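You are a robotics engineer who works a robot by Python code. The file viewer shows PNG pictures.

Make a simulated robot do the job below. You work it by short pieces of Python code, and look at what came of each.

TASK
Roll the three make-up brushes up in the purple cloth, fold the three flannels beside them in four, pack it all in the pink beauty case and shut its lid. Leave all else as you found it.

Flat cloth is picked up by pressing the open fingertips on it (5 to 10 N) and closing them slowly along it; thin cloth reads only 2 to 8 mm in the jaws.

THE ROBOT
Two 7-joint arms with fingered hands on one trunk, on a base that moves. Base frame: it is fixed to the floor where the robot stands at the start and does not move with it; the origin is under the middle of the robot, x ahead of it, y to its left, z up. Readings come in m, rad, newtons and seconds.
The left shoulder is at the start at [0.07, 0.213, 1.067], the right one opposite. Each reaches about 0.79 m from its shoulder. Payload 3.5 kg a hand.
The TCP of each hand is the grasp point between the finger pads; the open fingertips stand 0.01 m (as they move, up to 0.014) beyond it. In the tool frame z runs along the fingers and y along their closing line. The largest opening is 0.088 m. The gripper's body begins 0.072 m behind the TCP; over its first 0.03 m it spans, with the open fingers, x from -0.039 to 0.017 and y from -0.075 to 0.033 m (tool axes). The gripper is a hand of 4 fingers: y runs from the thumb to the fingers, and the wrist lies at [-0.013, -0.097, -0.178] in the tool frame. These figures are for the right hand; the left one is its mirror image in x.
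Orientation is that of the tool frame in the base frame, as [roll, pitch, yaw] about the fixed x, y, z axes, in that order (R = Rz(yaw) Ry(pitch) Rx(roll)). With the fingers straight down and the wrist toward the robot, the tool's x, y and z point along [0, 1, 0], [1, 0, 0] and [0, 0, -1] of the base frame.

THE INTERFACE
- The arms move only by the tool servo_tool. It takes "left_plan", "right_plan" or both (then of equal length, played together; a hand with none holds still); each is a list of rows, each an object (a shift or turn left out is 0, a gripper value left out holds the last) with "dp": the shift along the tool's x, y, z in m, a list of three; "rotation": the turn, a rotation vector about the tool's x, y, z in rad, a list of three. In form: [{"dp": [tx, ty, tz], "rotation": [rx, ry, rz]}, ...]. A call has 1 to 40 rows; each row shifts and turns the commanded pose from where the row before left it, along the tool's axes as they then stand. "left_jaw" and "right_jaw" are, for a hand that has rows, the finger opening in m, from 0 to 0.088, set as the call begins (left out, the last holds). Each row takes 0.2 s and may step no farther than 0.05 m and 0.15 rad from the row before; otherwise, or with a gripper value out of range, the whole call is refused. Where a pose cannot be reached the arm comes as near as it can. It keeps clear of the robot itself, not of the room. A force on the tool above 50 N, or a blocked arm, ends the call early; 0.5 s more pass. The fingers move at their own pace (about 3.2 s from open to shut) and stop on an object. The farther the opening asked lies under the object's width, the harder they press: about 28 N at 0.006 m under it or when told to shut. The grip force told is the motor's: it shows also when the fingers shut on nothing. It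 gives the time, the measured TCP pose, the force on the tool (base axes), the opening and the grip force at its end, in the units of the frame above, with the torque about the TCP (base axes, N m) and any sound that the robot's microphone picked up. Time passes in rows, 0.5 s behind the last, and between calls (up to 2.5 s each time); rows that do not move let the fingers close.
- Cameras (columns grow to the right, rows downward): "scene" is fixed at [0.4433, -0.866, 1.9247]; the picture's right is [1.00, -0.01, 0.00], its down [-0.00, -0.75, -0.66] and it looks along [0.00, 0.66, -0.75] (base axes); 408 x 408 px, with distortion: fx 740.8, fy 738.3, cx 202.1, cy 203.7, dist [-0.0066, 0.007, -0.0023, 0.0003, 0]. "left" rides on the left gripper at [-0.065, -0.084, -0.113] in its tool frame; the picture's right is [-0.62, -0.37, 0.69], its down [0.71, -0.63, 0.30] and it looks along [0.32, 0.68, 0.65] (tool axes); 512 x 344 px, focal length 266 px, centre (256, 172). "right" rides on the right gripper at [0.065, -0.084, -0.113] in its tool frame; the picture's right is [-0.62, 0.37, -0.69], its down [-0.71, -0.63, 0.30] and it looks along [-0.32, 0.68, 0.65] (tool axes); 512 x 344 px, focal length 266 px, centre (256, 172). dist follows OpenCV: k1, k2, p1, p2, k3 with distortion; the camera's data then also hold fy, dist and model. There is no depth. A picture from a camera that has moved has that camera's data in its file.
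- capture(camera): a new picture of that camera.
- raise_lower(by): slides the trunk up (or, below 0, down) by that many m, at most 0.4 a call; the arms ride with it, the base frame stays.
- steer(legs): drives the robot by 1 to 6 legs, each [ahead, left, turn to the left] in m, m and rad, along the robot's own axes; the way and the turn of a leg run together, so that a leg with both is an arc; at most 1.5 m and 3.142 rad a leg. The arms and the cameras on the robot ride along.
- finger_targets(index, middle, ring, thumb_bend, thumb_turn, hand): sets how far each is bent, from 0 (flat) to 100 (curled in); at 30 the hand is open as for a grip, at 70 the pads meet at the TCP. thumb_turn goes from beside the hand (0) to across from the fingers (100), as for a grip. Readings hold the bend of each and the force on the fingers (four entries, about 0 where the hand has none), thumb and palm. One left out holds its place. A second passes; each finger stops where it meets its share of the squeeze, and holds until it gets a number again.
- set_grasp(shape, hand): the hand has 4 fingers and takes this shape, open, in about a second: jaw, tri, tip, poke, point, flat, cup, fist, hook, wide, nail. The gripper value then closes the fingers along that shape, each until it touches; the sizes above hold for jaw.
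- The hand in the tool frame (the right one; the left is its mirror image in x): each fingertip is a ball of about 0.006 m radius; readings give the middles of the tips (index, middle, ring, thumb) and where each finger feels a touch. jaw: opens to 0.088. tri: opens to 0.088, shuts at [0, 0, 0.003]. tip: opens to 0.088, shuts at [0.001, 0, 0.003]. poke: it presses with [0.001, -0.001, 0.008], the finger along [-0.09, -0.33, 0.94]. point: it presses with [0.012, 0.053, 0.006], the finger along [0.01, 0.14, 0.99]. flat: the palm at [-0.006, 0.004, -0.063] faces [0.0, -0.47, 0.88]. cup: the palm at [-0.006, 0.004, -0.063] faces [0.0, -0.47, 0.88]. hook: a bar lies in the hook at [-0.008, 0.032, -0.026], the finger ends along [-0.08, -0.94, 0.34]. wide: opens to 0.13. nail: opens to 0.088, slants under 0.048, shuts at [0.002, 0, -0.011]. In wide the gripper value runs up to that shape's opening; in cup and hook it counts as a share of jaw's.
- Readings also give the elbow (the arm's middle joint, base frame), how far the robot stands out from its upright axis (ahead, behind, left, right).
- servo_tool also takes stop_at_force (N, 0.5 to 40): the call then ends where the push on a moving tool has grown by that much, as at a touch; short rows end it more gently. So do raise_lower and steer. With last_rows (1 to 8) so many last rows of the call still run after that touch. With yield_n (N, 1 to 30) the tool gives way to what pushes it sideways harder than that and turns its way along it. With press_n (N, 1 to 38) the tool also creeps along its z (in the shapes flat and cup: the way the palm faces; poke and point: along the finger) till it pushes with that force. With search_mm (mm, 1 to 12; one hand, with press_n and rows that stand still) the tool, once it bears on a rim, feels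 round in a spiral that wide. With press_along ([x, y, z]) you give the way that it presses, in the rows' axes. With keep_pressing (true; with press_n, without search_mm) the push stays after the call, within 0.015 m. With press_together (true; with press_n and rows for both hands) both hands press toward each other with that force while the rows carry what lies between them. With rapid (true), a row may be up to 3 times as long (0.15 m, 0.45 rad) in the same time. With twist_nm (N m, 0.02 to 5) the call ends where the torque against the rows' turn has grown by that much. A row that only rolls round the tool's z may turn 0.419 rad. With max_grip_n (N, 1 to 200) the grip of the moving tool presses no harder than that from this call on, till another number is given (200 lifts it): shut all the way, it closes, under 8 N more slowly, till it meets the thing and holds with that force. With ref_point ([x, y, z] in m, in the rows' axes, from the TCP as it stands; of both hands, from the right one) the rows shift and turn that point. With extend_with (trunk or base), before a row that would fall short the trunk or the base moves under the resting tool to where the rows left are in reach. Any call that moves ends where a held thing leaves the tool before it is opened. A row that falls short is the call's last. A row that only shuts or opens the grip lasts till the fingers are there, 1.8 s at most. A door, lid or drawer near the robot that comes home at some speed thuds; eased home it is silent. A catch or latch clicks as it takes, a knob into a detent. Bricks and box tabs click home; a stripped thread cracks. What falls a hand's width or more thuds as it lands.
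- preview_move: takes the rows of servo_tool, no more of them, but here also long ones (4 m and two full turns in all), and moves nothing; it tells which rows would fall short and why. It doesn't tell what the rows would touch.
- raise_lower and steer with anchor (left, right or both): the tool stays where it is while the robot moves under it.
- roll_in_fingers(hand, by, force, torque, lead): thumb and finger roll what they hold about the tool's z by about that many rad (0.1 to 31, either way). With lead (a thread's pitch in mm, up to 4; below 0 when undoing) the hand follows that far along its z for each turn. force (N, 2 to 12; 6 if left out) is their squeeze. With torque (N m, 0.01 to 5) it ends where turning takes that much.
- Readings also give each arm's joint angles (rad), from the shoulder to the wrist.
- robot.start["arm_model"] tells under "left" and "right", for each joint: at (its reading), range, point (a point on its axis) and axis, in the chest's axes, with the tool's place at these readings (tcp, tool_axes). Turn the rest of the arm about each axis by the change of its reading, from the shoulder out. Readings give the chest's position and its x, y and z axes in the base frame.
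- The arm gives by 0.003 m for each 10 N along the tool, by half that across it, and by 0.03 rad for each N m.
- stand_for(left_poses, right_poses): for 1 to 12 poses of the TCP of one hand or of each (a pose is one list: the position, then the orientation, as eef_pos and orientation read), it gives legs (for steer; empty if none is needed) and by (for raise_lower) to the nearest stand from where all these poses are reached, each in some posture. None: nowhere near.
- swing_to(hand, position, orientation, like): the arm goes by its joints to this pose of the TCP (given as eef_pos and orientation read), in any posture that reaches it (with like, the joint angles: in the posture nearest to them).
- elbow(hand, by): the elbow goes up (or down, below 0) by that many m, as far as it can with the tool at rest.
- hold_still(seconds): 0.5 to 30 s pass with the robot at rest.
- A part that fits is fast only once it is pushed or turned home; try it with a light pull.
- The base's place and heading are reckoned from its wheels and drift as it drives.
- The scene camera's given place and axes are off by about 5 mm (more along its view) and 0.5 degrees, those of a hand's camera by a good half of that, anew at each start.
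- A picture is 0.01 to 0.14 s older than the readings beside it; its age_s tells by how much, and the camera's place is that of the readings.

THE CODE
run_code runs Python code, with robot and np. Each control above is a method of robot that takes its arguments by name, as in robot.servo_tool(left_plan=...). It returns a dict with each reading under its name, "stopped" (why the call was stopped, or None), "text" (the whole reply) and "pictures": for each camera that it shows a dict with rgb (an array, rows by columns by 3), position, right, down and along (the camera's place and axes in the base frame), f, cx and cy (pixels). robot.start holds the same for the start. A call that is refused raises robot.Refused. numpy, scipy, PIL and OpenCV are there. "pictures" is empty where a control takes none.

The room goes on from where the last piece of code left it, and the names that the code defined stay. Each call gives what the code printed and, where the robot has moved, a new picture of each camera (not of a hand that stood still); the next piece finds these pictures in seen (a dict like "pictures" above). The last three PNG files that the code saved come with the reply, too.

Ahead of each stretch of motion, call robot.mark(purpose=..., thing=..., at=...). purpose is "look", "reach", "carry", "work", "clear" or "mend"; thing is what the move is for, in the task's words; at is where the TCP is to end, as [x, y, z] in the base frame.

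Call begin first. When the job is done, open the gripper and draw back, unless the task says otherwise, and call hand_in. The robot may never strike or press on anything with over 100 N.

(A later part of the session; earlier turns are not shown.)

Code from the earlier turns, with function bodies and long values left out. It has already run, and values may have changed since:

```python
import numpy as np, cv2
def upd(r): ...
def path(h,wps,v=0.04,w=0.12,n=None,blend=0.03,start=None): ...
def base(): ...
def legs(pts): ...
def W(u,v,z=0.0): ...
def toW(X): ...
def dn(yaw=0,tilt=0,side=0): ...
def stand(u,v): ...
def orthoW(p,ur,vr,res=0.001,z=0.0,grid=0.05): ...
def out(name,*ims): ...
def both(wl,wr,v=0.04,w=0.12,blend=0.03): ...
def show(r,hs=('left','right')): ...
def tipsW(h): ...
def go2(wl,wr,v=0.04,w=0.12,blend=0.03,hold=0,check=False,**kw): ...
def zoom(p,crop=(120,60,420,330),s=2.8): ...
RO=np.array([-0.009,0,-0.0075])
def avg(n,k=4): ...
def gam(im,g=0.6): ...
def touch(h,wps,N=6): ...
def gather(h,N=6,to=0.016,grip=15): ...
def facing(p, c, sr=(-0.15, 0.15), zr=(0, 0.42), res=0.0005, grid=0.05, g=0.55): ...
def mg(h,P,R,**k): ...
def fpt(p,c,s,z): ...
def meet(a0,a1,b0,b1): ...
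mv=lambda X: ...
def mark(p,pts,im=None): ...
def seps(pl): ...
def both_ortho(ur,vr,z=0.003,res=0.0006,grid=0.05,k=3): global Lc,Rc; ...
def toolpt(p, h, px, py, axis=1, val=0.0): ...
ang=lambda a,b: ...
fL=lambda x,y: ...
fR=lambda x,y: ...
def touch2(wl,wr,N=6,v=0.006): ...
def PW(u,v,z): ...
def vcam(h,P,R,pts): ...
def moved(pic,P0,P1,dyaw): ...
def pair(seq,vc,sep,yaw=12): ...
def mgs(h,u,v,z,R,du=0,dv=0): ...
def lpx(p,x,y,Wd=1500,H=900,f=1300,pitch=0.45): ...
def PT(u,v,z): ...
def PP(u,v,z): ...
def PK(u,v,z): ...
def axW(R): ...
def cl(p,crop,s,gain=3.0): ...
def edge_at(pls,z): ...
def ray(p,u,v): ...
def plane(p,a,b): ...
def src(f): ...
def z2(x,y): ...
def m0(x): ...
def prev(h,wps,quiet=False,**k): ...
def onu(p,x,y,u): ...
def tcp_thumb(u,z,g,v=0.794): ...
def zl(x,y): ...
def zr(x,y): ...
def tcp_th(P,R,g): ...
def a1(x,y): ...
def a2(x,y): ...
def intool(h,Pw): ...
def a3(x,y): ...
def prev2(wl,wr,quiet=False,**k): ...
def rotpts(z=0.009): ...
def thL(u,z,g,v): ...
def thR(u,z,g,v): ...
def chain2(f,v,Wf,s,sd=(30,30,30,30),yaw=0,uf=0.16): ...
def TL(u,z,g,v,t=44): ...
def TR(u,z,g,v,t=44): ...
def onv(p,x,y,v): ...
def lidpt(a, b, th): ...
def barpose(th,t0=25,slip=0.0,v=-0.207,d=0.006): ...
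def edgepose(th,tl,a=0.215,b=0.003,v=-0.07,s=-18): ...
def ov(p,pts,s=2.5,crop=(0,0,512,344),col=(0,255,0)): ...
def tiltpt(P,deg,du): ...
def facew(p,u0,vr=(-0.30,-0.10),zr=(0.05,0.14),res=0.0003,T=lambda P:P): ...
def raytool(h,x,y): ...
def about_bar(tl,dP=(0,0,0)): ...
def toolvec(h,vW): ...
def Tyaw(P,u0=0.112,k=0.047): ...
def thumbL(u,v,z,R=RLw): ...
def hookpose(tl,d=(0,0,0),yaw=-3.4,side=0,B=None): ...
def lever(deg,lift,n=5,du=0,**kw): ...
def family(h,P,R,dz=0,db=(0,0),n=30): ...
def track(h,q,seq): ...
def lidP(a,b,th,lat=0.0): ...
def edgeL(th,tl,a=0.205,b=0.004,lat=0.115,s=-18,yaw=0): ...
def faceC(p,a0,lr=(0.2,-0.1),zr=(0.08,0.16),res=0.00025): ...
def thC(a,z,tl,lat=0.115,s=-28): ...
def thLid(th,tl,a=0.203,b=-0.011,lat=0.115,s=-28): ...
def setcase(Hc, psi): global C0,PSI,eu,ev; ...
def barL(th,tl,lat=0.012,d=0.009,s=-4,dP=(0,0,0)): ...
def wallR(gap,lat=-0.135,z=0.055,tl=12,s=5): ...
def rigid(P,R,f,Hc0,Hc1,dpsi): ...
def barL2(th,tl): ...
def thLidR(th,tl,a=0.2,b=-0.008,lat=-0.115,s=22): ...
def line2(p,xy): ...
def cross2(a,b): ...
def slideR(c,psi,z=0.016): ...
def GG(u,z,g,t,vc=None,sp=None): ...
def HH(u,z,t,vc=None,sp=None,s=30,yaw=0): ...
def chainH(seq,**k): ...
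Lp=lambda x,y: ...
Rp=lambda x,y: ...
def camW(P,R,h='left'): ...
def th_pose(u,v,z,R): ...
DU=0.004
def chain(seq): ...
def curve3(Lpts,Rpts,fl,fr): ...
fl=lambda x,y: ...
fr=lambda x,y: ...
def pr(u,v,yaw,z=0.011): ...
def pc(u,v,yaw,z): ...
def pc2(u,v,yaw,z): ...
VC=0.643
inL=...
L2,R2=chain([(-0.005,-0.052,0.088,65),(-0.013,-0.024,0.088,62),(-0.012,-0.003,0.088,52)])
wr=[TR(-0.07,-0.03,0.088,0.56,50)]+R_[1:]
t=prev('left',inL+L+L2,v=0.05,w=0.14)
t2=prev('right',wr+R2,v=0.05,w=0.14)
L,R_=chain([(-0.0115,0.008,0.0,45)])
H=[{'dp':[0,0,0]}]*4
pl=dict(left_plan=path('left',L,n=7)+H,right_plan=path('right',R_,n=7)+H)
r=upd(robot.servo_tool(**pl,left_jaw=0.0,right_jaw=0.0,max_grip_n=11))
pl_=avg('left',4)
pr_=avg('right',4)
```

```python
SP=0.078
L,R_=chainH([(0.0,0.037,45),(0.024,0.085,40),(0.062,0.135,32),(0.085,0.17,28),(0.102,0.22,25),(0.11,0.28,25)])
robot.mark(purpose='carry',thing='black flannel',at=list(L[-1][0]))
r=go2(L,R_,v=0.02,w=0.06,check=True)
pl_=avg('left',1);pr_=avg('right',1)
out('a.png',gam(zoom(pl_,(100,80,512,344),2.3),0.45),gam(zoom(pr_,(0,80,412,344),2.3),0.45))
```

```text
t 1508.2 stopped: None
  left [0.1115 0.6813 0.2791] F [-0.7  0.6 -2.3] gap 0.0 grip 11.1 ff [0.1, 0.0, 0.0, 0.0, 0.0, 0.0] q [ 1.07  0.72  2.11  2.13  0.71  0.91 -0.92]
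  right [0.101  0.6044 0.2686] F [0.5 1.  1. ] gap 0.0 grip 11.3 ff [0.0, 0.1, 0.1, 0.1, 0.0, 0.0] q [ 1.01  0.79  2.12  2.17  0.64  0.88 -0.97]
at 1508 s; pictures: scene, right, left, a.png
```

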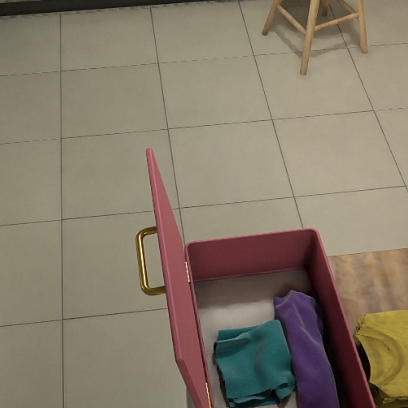

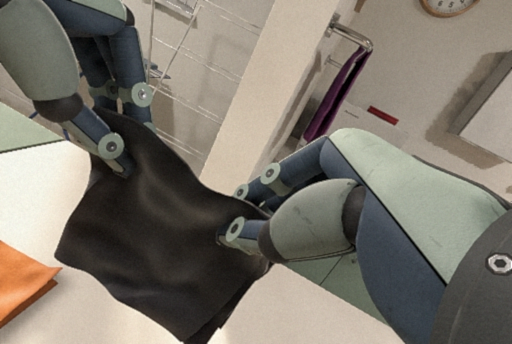

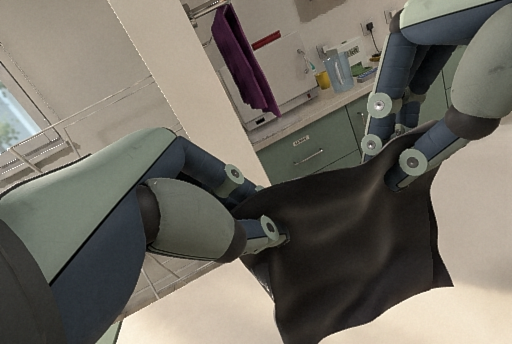

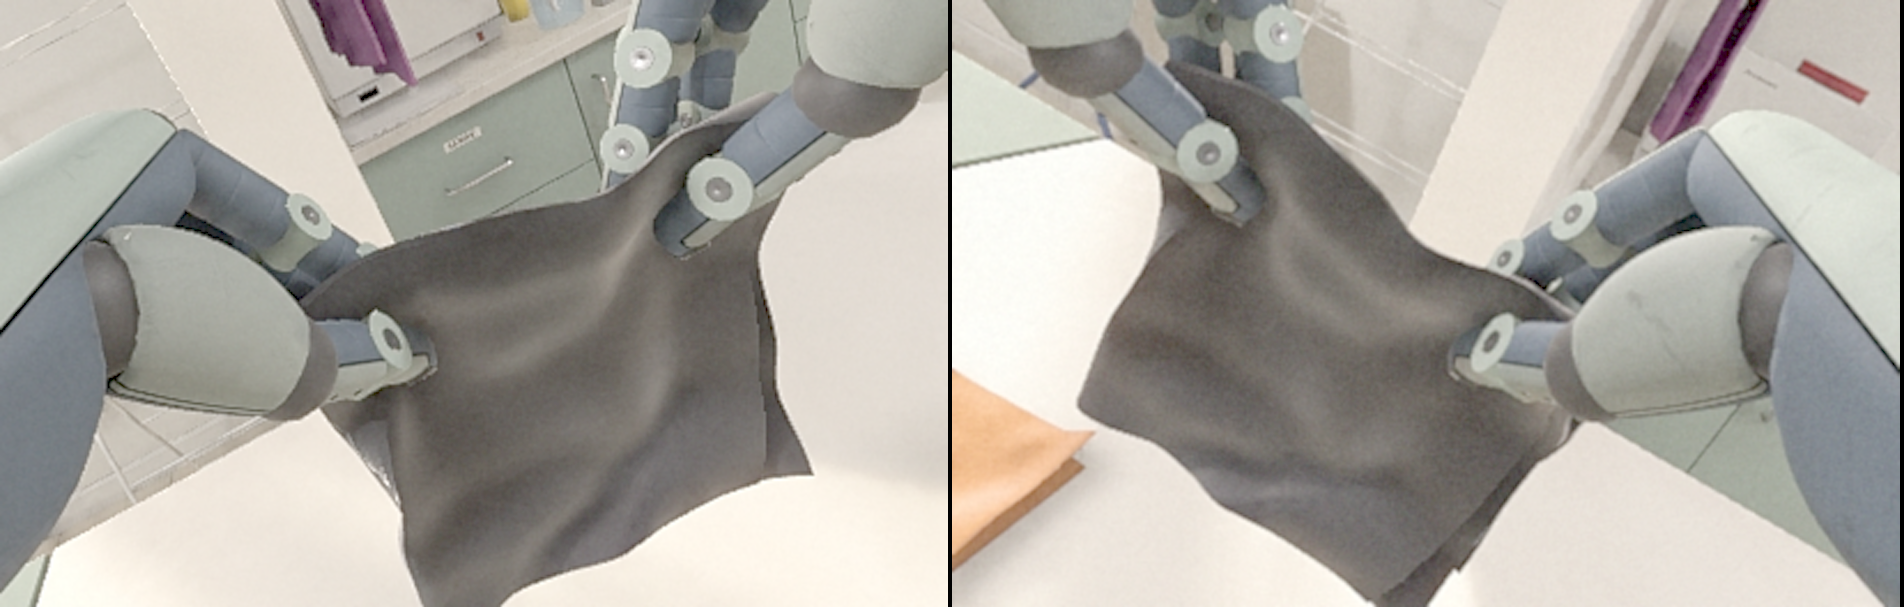

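```python
robot.mark(purpose='carry',thing='black flannel',at=list(W(0.15,-0.156,0.28)))
r=upd(robot.steer(legs=legs([stand(-0.43,0.12),stand(-0.39,-0.175)])))
show(r); b=base(); print(toW([b[0],b[1],0]),np.degrees(b[2])+360, r['trunk travel left (down, up)'])
pl_=avg('left',1);pr_=avg('right',1)
out('a.png',gam(orthoW(pl_,(0.05,0.40),(-0.42,0.02),0.0005,0.116),0.6),gam(orthoW(pr_,(0.05,0.40),(-0.42,0.02),0.0005,0.116),0.6))
out('b.png',gam(zoom(pl_,(200,150,512,344),3),0.45),gam(zoom(pr_,(0,150,312,344),3),0.45))
```

```text
t 1513.4 stopped: None
  left [ 0.1483 -0.1564  0.2788] F [-0.7  0.5 -2.3] gap 0.0 grip 10.8 ff [0.0, 0.0, 0.1, 0.0, 0.1, 0.1] q [ 1.06  0.72  2.11  2.13  0.71  0.91 -0.92]
  right [ 0.1383 -0.2331  0.2696] F [0.8 0.5 0.8] gap 0.0 grip 11.3 ff [0.1, 0.0, 0.0, 0.1, 0.0, 0.0] q [ 1.01  0.79  2.12  2.17  0.64  0.88 -0.97]
[-0.3902 -0.1851 -0.843 ] 186.68026697292598 [-0.837, 0.003]
at 1514 s; pictures: scene, right, left, a.png, b.png
```

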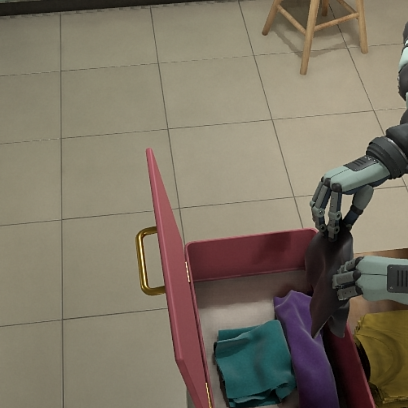

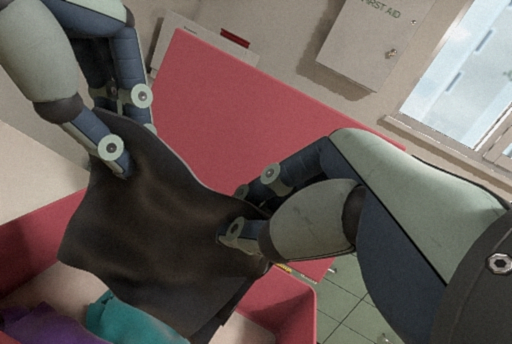

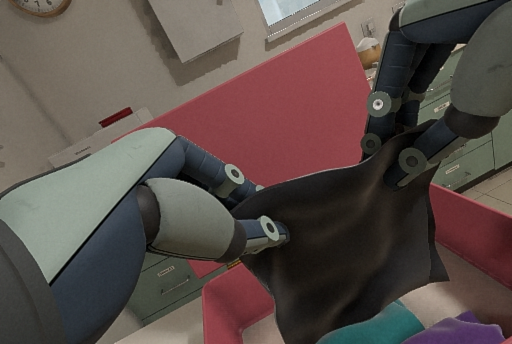

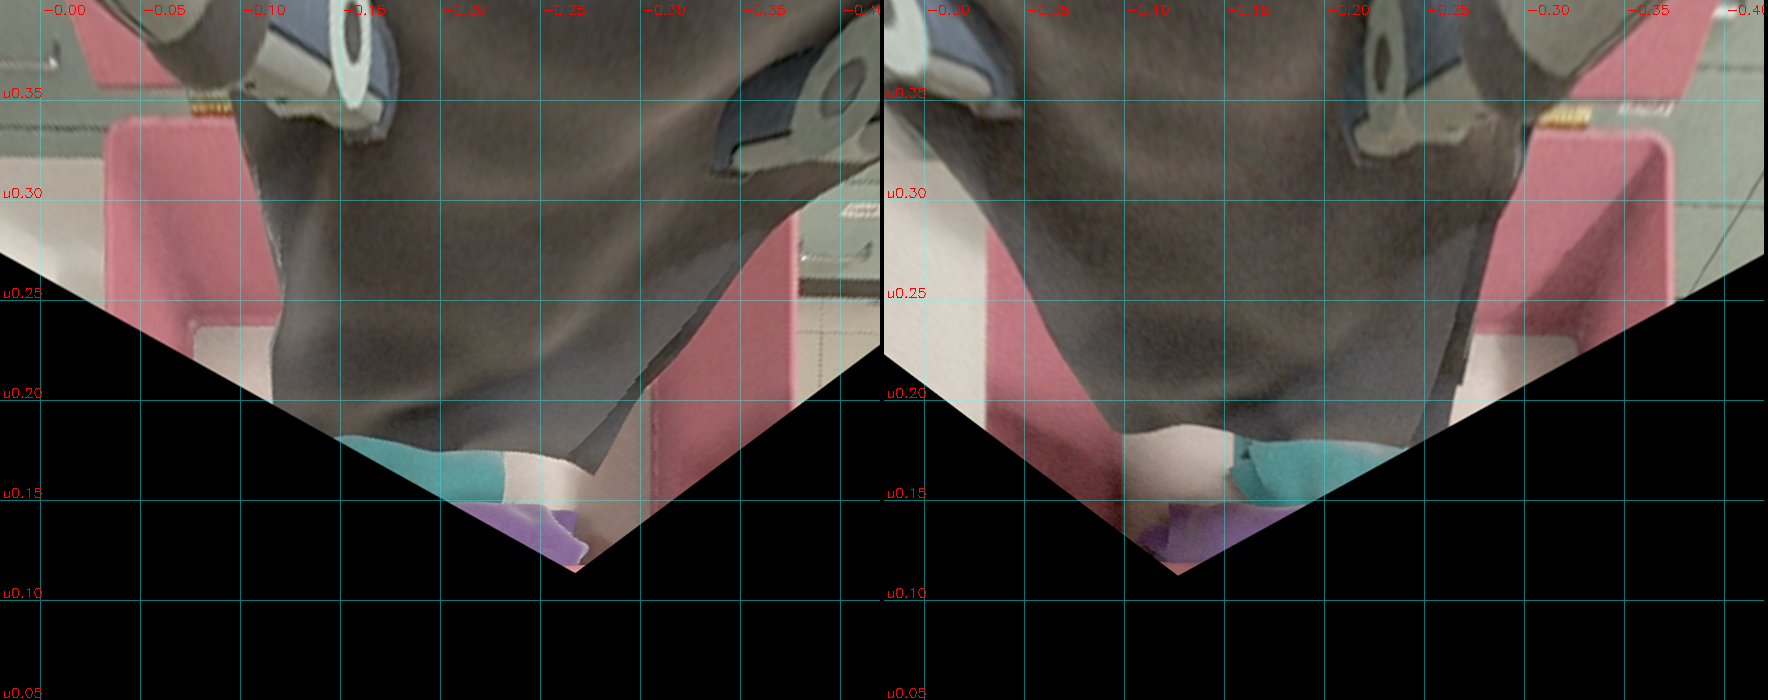

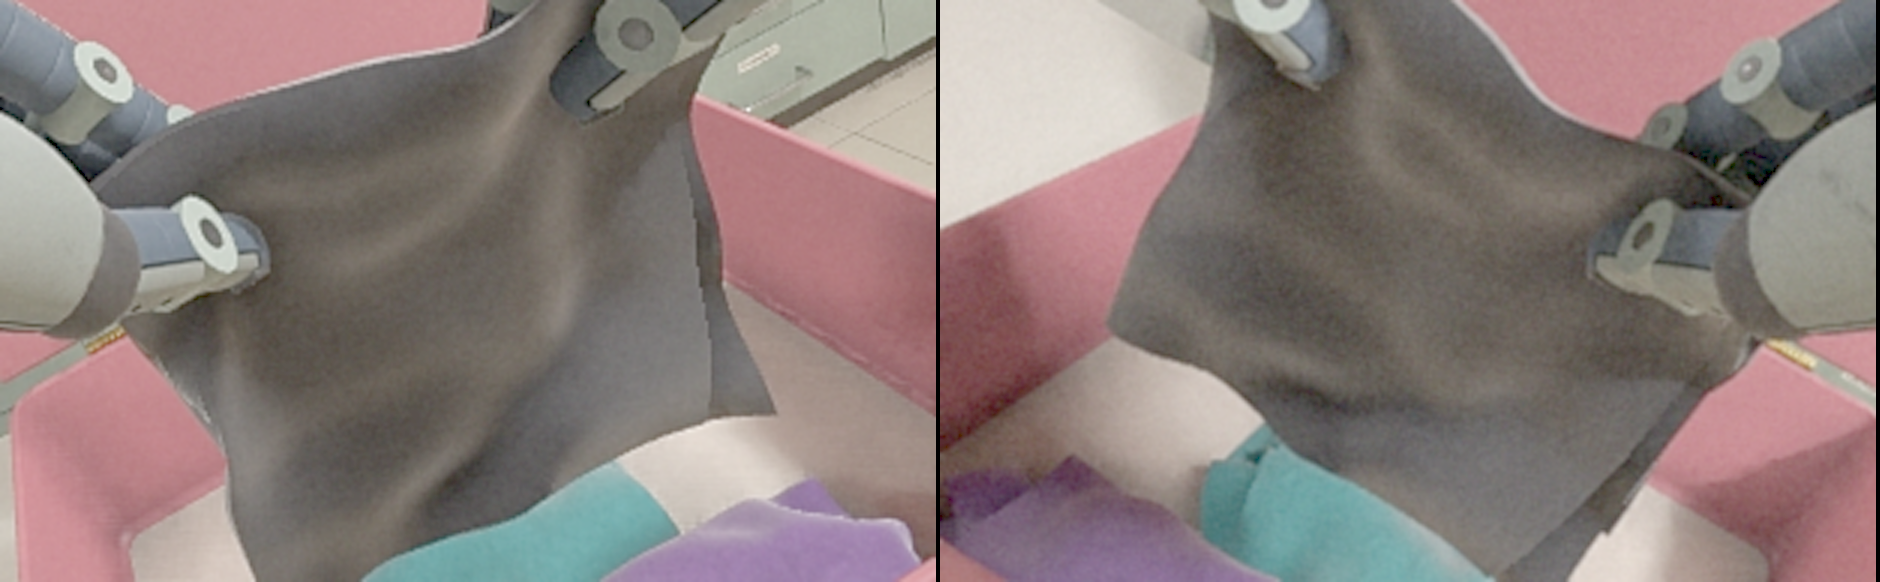

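```python
VC=-0.19;SP=0.079
LA,RA=chainH([(0.24,0.26,26),(0.308,0.21,27),(0.319,0.165,27)])
robot.mark(purpose='carry',thing='black flannel',at=list(LA[-1][0]))
r=go2(LA,RA,v=0.022,w=0.06,check=True)
pl_=avg('left',3);pr_=avg('right',3);ps_=avg('scene',4)
out('a.png',gam(zoom(pl_,(200,150,512,344),3),0.45),gam(zoom(pr_,(0,150,312,344),3),0.45))
out('b.png',gam(zoom(ps_,(170,230,380,408),4.5),0.55))
```

```text
t 1517.5 stopped: None
  left [ 0.3192 -0.1527  0.1652] F [-0.8 -0.1 -2.4] gap 0.0 grip 11.1 ff [0.0, 0.0, 0.0, 0.0, 0.1, 0.0] q [ 1.05  0.43  1.92  1.2   0.14  0.35 -1.48]
  right [ 0.3097 -0.2317  0.1578] F [0.7 1.4 1.2] gap 0.0 grip 10.9 ff [0.0, 0.0, 0.0, 0.0, 0.1, 0.0] q [ 1.02  0.45  1.92  1.23  0.12  0.36 -1.49]
at 1518 s; pictures: scene, right, left, a.png, b.png
```

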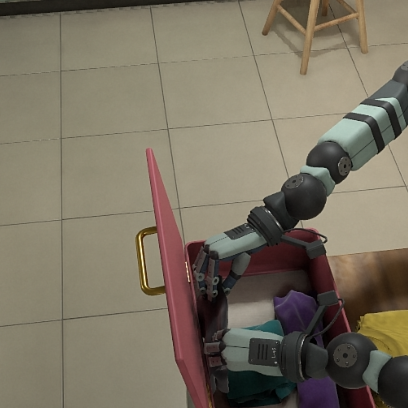

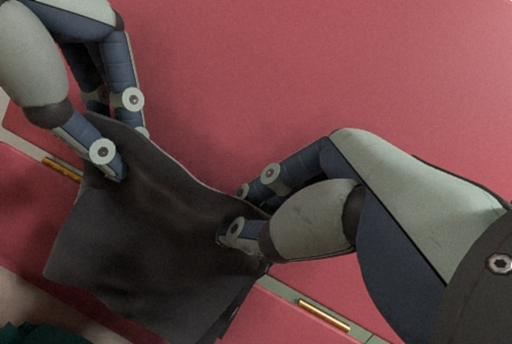

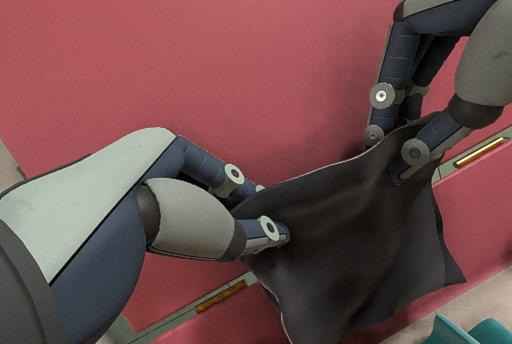

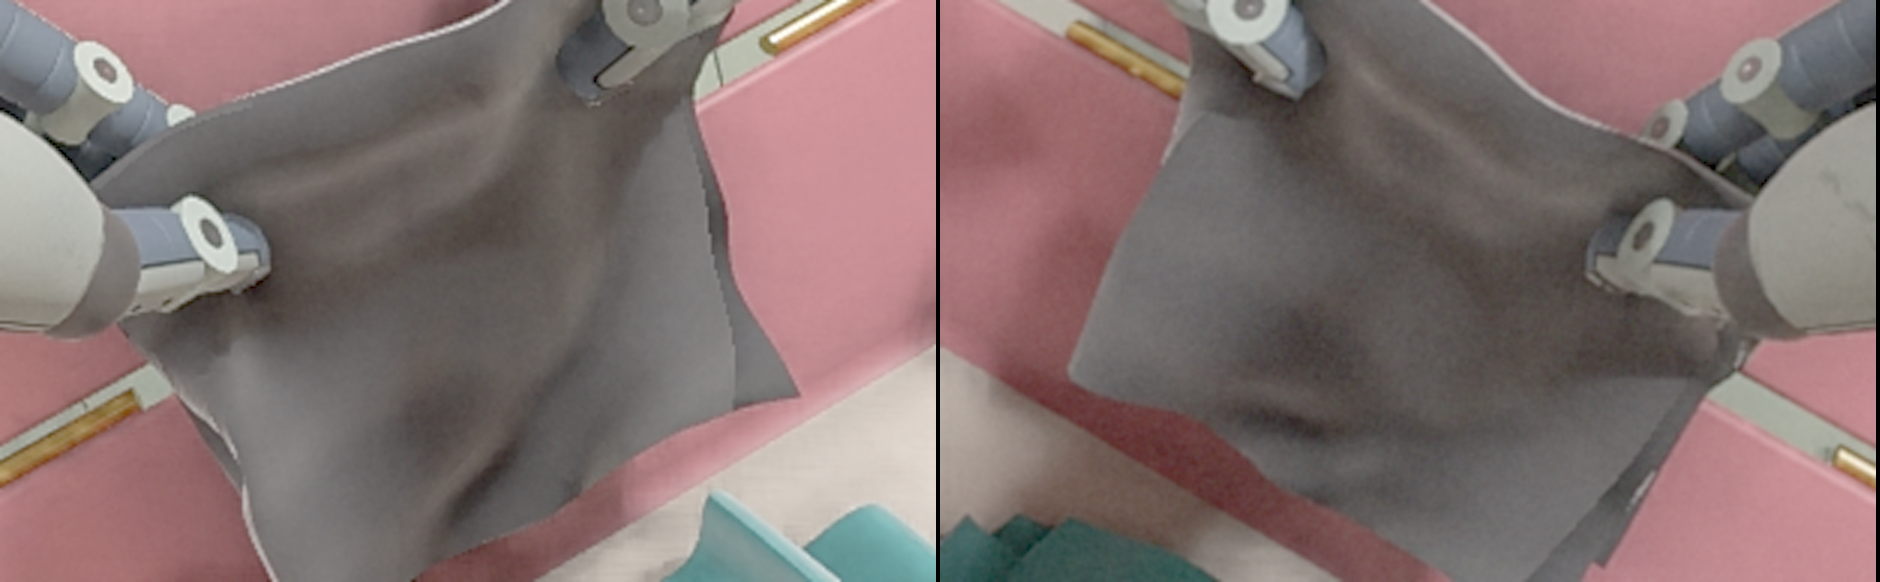

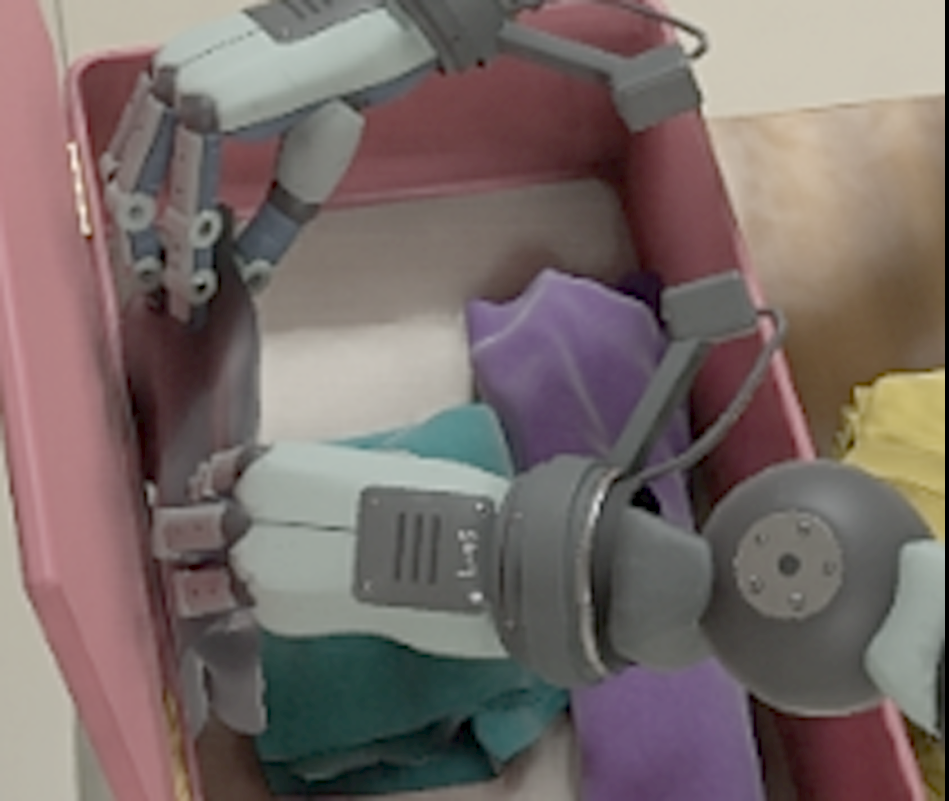

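```python
fl=lambda x,y:(pl_,200+(x+0.5)/3-0.5,150+(y+0.5)/3-0.5)
fr=lambda x,y:(pr_,(x-940+0.5)/3-0.5,150+(y+0.5)/3-0.5)
curve3([(420,578),(470,552),(530,522),(580,492),(640,452),(700,420)],np.array([(1075,378),(1130,402),(1190,415),(1230,445),(1270,478),(1330,512),(1390,548),(1450,580)],float),fl,fr)
print('fin tip',onv(*fl(712,490),-0.228), onu(*fl(712,490),0.305))
```

```text
(420, 578) [1148.  406.] [ 0.2961 -0.1559  0.0816] [0.0, 0.0]
(470, 552) [1139.  404.] [ 0.2802 -0.165   0.1039] [0.0, 0.0]
(530, 522) [1116.  396.] [ 0.2641 -0.1724  0.1265] [0.0, 0.0]
(580, 492) [1122.  398.] [ 0.2573 -0.1783  0.1366] [0.0, 0.0]
(640, 452) [1142.  405.] [ 0.2519 -0.1851  0.1453] [0.0, 0.0]
(700, 420) [1133.  403.] [ 0.2447 -0.1891  0.1555] [0.0, 0.0]
fin tip [ 0.3096 -0.228   0.0382] [ 0.305  -0.2252  0.0457]
at 1518 s; pictures: none, as the robot has not moved
```

```python
for u in (0.305,0.315):
    print(u,[onu(*fl(*a),u)[1:] for a in [(420,578),(580,492),(735,410),(800,397)]],[onu(*fr(*a),u)[1:] for a in [(1075,378),(1200,420),(1390,548)]])
```

```text
0.305 [array([-0.1563,  0.0687]), array([-0.196 ,  0.0669]), array([-0.2356,  0.0648]), array([-0.2515,  0.0579])] [array([-0.1314,  0.0647]), array([-0.1621,  0.0726]), array([-0.2119,  0.0671])]
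0.315 [array([-0.1567,  0.0542]), array([-0.1997,  0.0523]), array([-0.2426,  0.05  ]), array([-0.2598,  0.0425])] [array([-0.123 ,  0.0498]), array([-0.1563,  0.0584]), array([-0.2102,  0.0524])]
at 1518 s; pictures: none, as the robot has not moved
```

```python
seqB=[(0.316,0.14,24,-0.198),(0.311,0.126,22,-0.2),(0.294,0.115,19,-0.2),(0.274,0.103,16,-0.2),(0.256,0.09,12,-0.2)]
LB,RB=chainH(seqB)
robot.mark(purpose='carry',thing='black flannel',at=list(W(0.23,-0.16,0.064)))
r=go2(LB,RB,v=0.011,w=0.05,blend=0.006)
pl_=avg('left',3);pr_=avg('right',3);ps_=avg('scene',4)
out('a.png',gam(zoom(pl_,(100,80,512,344),2.3),0.45),gam(zoom(pr_,(0,80,412,344),2.3),0.45))
out('b.png',gam(zoom(ps_,(170,230,380,408),4.5),0.55))
```

```text
t 1520.4 stopped: None
  left [ 0.2563 -0.1606  0.0901] F [-0.7  0.2 -2.2] gap 0.0 grip 10.8 ff [0.1, 0.1, 0.0, 0.0, 0.1, 0.1] q [ 0.95  0.45  1.93  1.29  0.32  0.46 -1.33]
  right [ 0.2466 -0.2394  0.0819] F [0.7 1.3 1.3] gap 0.0 grip 10.9 ff [0.0, 0.0, 0.1, 0.1, 0.1, 0.0] q [ 0.92  0.5   1.95  1.32  0.32  0.42 -1.35]
at 1520 s; pictures: scene, right, left, a.png, b.png
```

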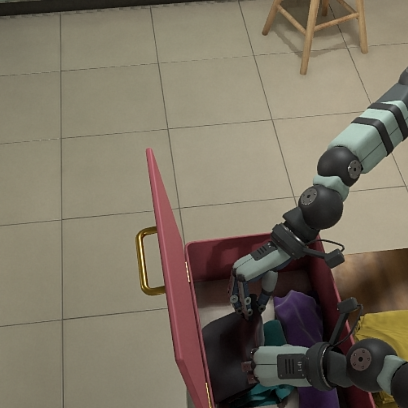

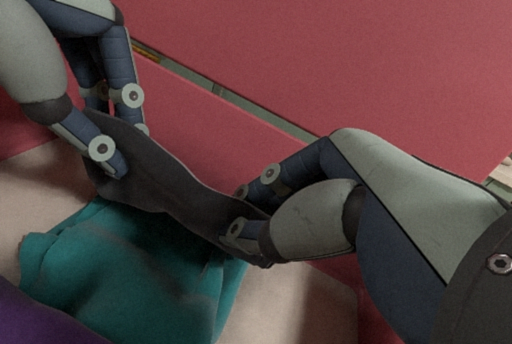

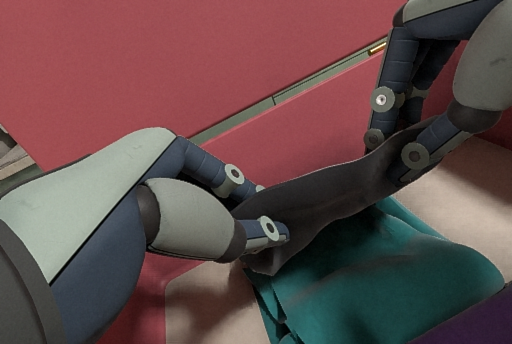

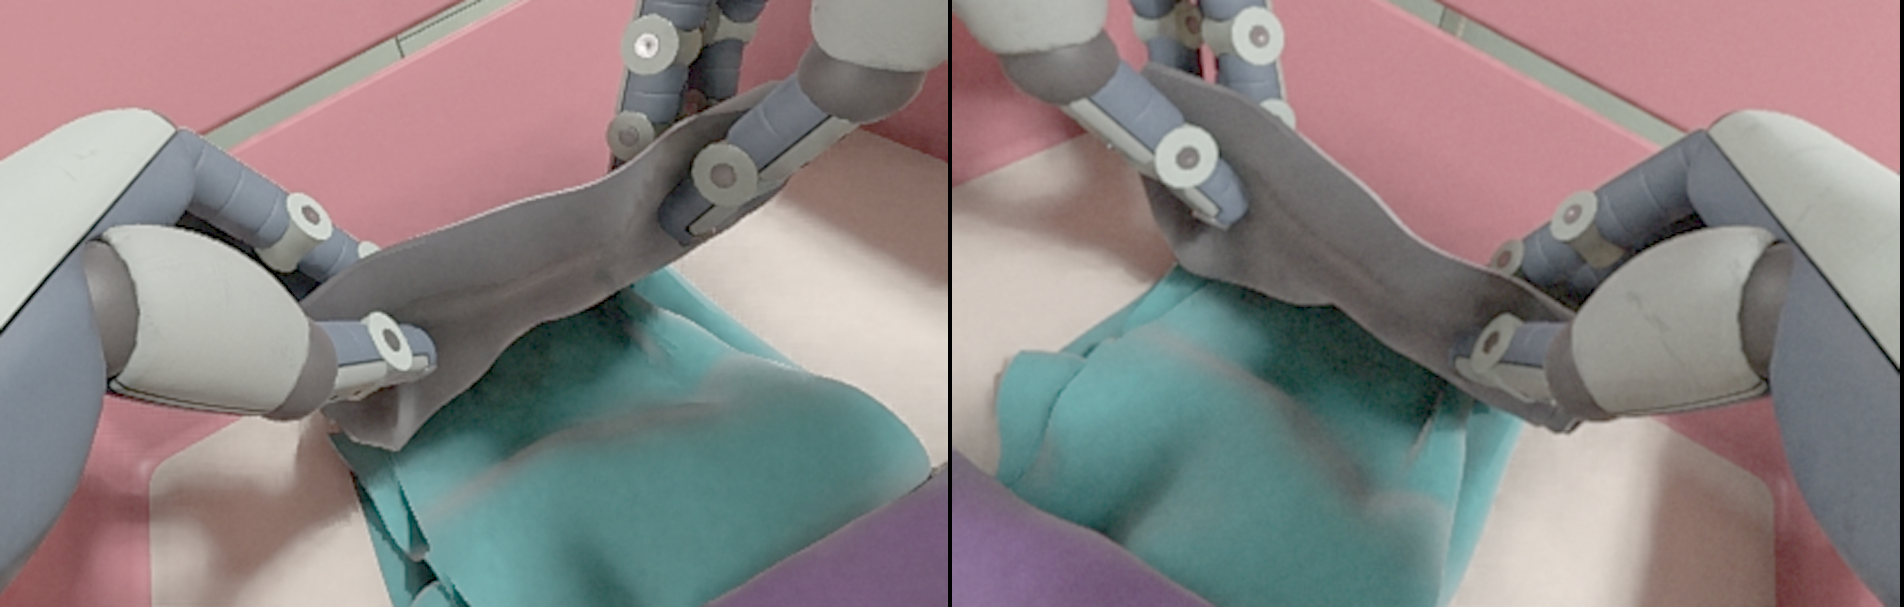

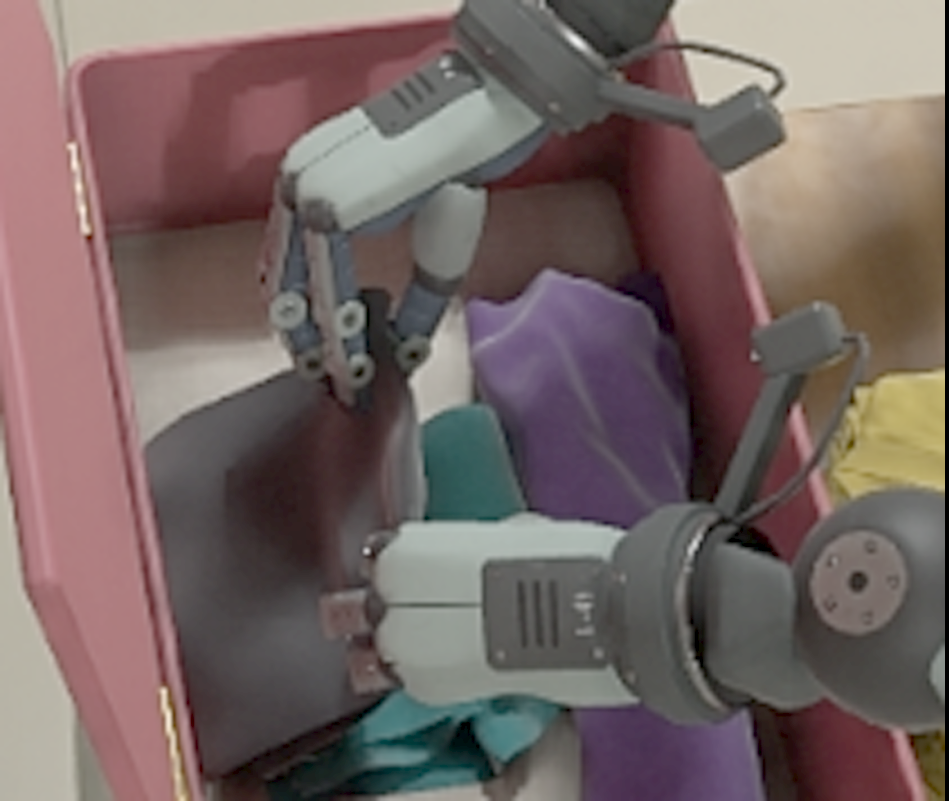

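```python
VC=-0.2
LB,RB=chainH([(0.241,0.076,8),(0.23,0.062,4)])
r=go2(LB,RB,v=0.008,w=0.05,blend=0.006,stop_at_force=4)
ps_=avg('scene',3);B=gam(zoom(ps_,(170,230,380,408),4.5),0.55)
robot.mark(purpose='clear',thing='black flannel',at=list(W(0.23,-0.16,0.15)))
LB,RB=chainH([(0.227,0.064,3)])
pl=dict(left_plan=path('left',LB,n=6),right_plan=path('right',RB,n=6))
r=upd(robot.servo_tool(**pl,left_jaw=0.045,right_jaw=0.045));show(r)
ps_=avg('scene',3)
out('b.png',B,gam(zoom(ps_,(170,230,380,408),4.5),0.55))
pl_=avg('left',3);pr_=avg('right',3)
out('a.png',gam(zoom(pl_,(100,80,512,344),2.3),0.45),gam(zoom(pr_,(0,80,412,344),2.3),0.45))
```

```text
t 1522.5 stopped: None
  left [ 0.2296 -0.1604  0.0622] F [-0.8  0.  -2.4] gap 0.0 grip 10.9 ff [0.1, 0.0, 0.0, 0.1, 0.0, 0.0] q [ 0.93  0.45  1.97  1.28  0.47  0.46 -1.24]
  right [ 0.2213 -0.2393  0.0551] F [0.8 1.4 1.2] gap 0.0 grip 10.8 ff [0.0, 0.0, 0.1, 0.2, 0.1, 0.0] q [ 0.91  0.5   1.95  1.32  0.45  0.42 -1.25]
t 1524.6 stopped: None
  left [ 0.2272 -0.1599  0.0645] F [-0.5  0.7 -2.3] gap 0.044 grip 0.0 ff [0.0, 0.1, 0.0, 0.0, 0.1, 0.0] q [ 0.93  0.45  1.97  1.29  0.5   0.46 -1.21]
  right [ 0.2178 -0.2395  0.0559] F [0.5 0.7 1. ] gap 0.0454 grip 0.1 ff [0.1, 0.1, 0.1, 0.0, 0.0, 0.0] q [ 0.91  0.51  1.96  1.33  0.48  0.44 -1.22]
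at 1525 s; pictures: scene, right, left, b.png, a.png
```

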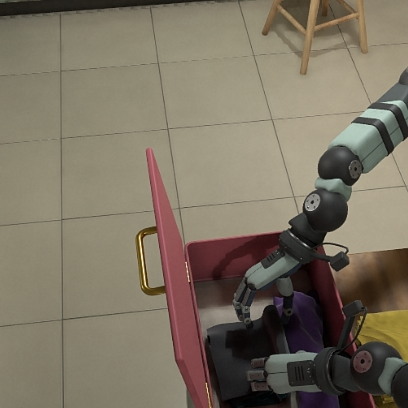

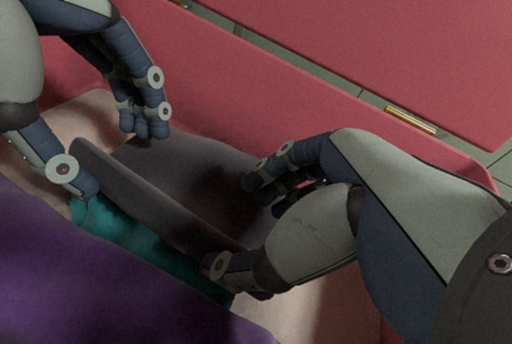

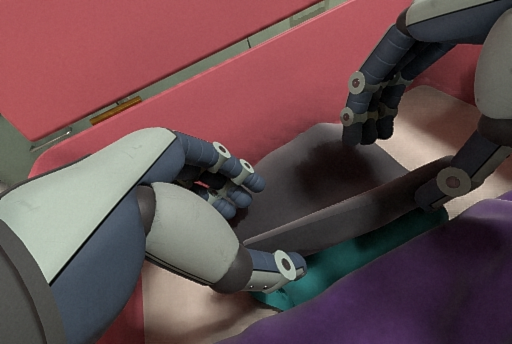

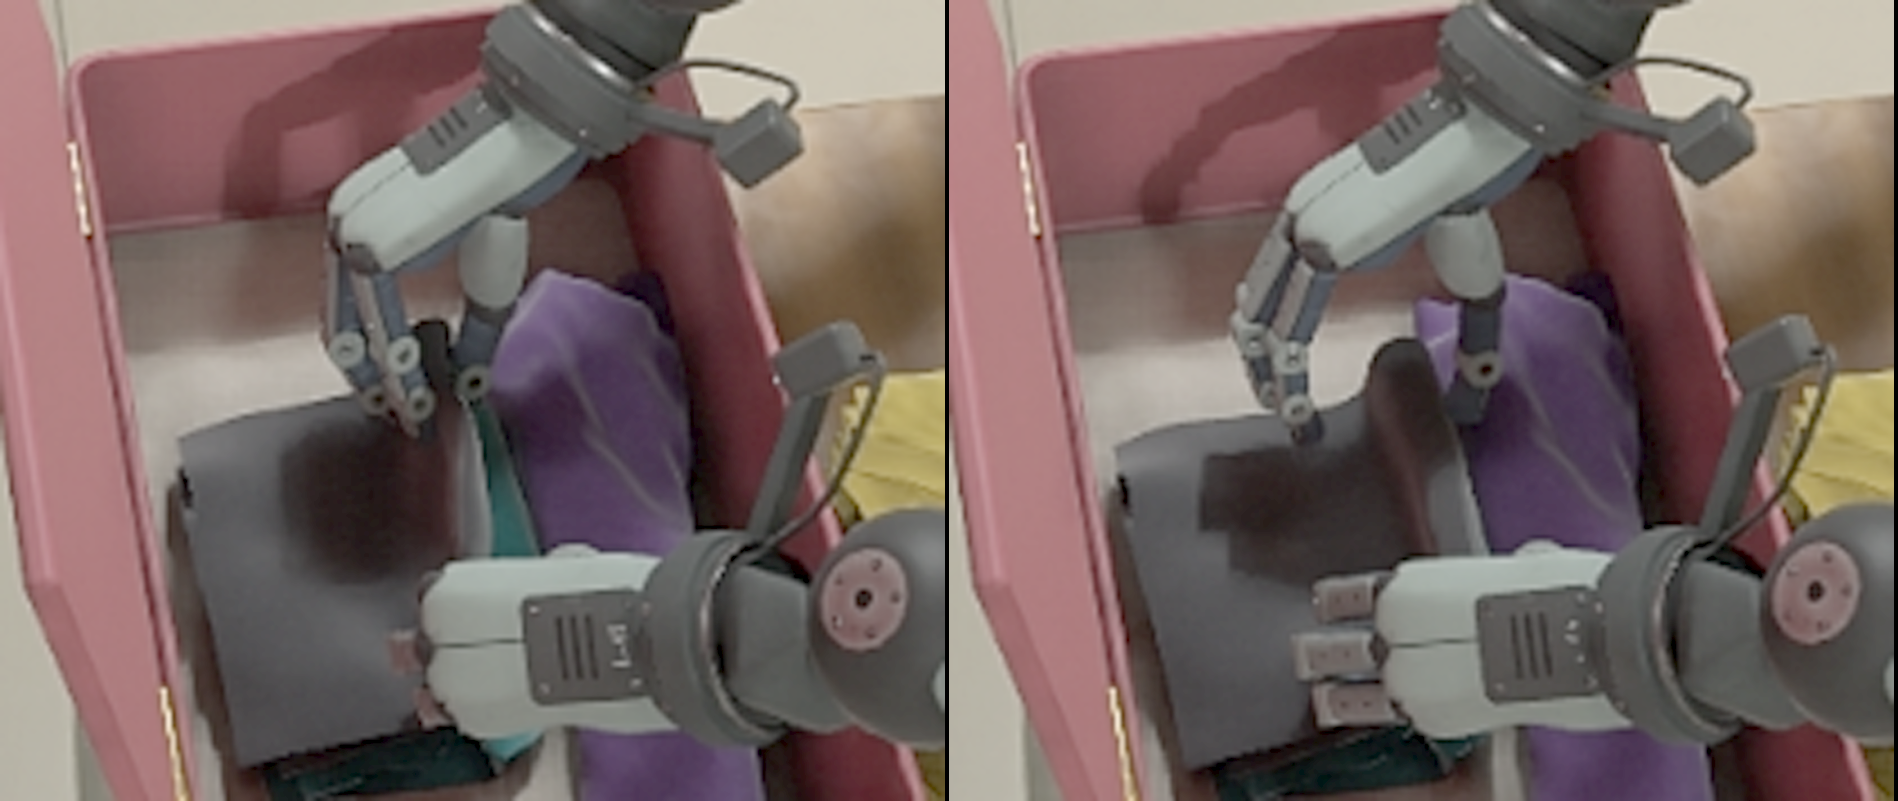

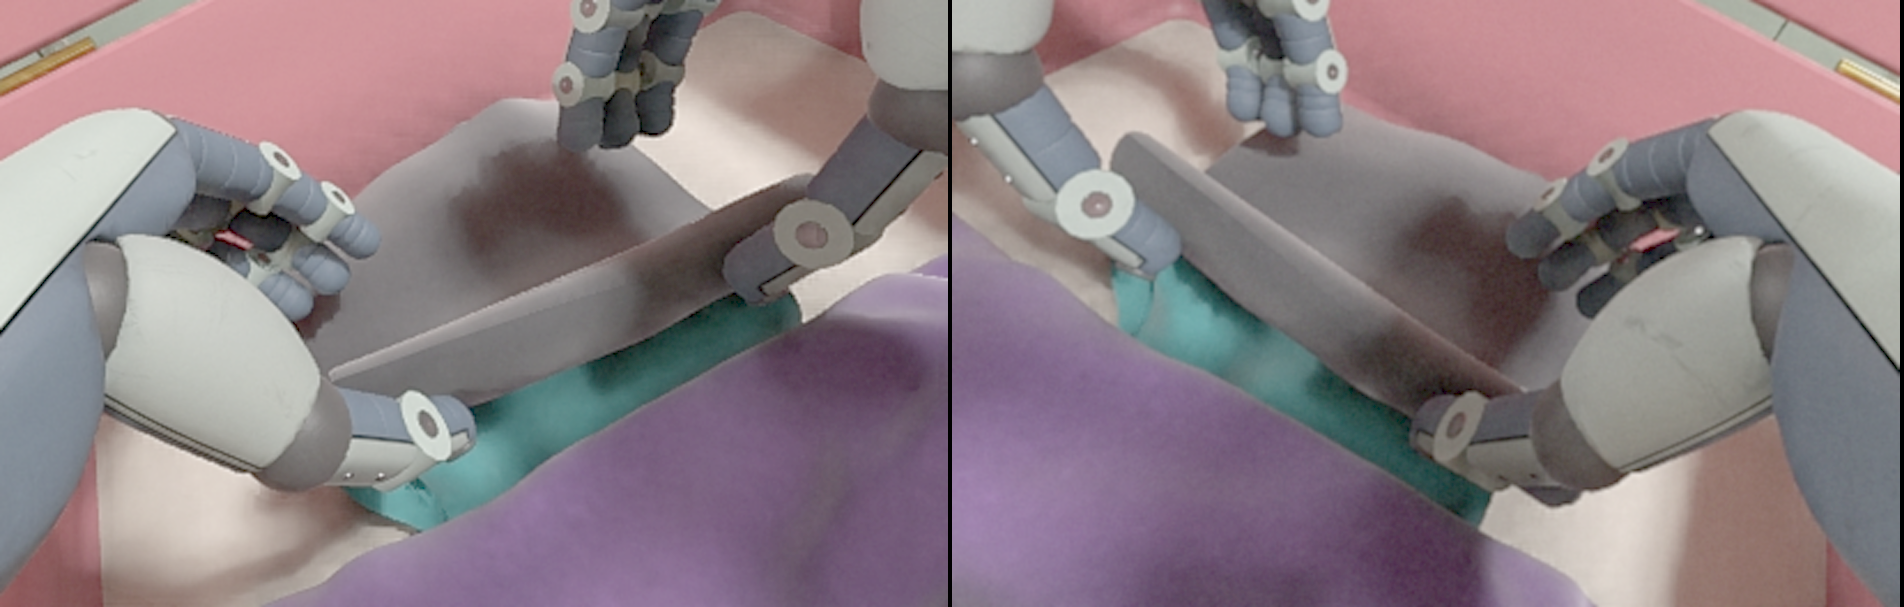

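```python
LB,RB=chainH([(0.213,0.072,0),(0.203,0.095,-1),(0.20,0.17,0)])
r=go2(LB,RB,v=0.014,w=0.05,blend=0.01,check=True)
pl_=avg('left',3);pr_=avg('right',3);ps_=avg('scene',4)
out('a.png',gam(orthoW(pl_,(0.1,0.36),(-0.38,-0.02),0.0004,0.04),0.45),gam(orthoW(pr_,(0.1,0.36),(-0.38,-0.02),0.0004,0.04),0.45))
out('b.png',gam(zoom(ps_,(170,230,380,408),4.5),0.55))
```

```text
t 1527.1 stopped: None
  left [ 0.1997 -0.1606  0.17  ] F [-0.8  0.7 -2.5] gap 0.044 grip 0.0 ff [0.0, 0.0, 0.0, 0.0, 0.0, 0.0] q [ 1.07  0.51  2.13  1.56  0.94  0.59 -0.87]
  right [ 0.1913 -0.2404  0.1625] F [0.5 0.9 0.8] gap 0.0454 grip 0.0 ff [0.0, 0.1, 0.0, 0.0, 0.0, 0.0] q [ 1.05  0.58  2.11  1.61  0.92  0.54 -0.88]
at 1527 s; pictures: scene, right, left, a.png, b.png
```

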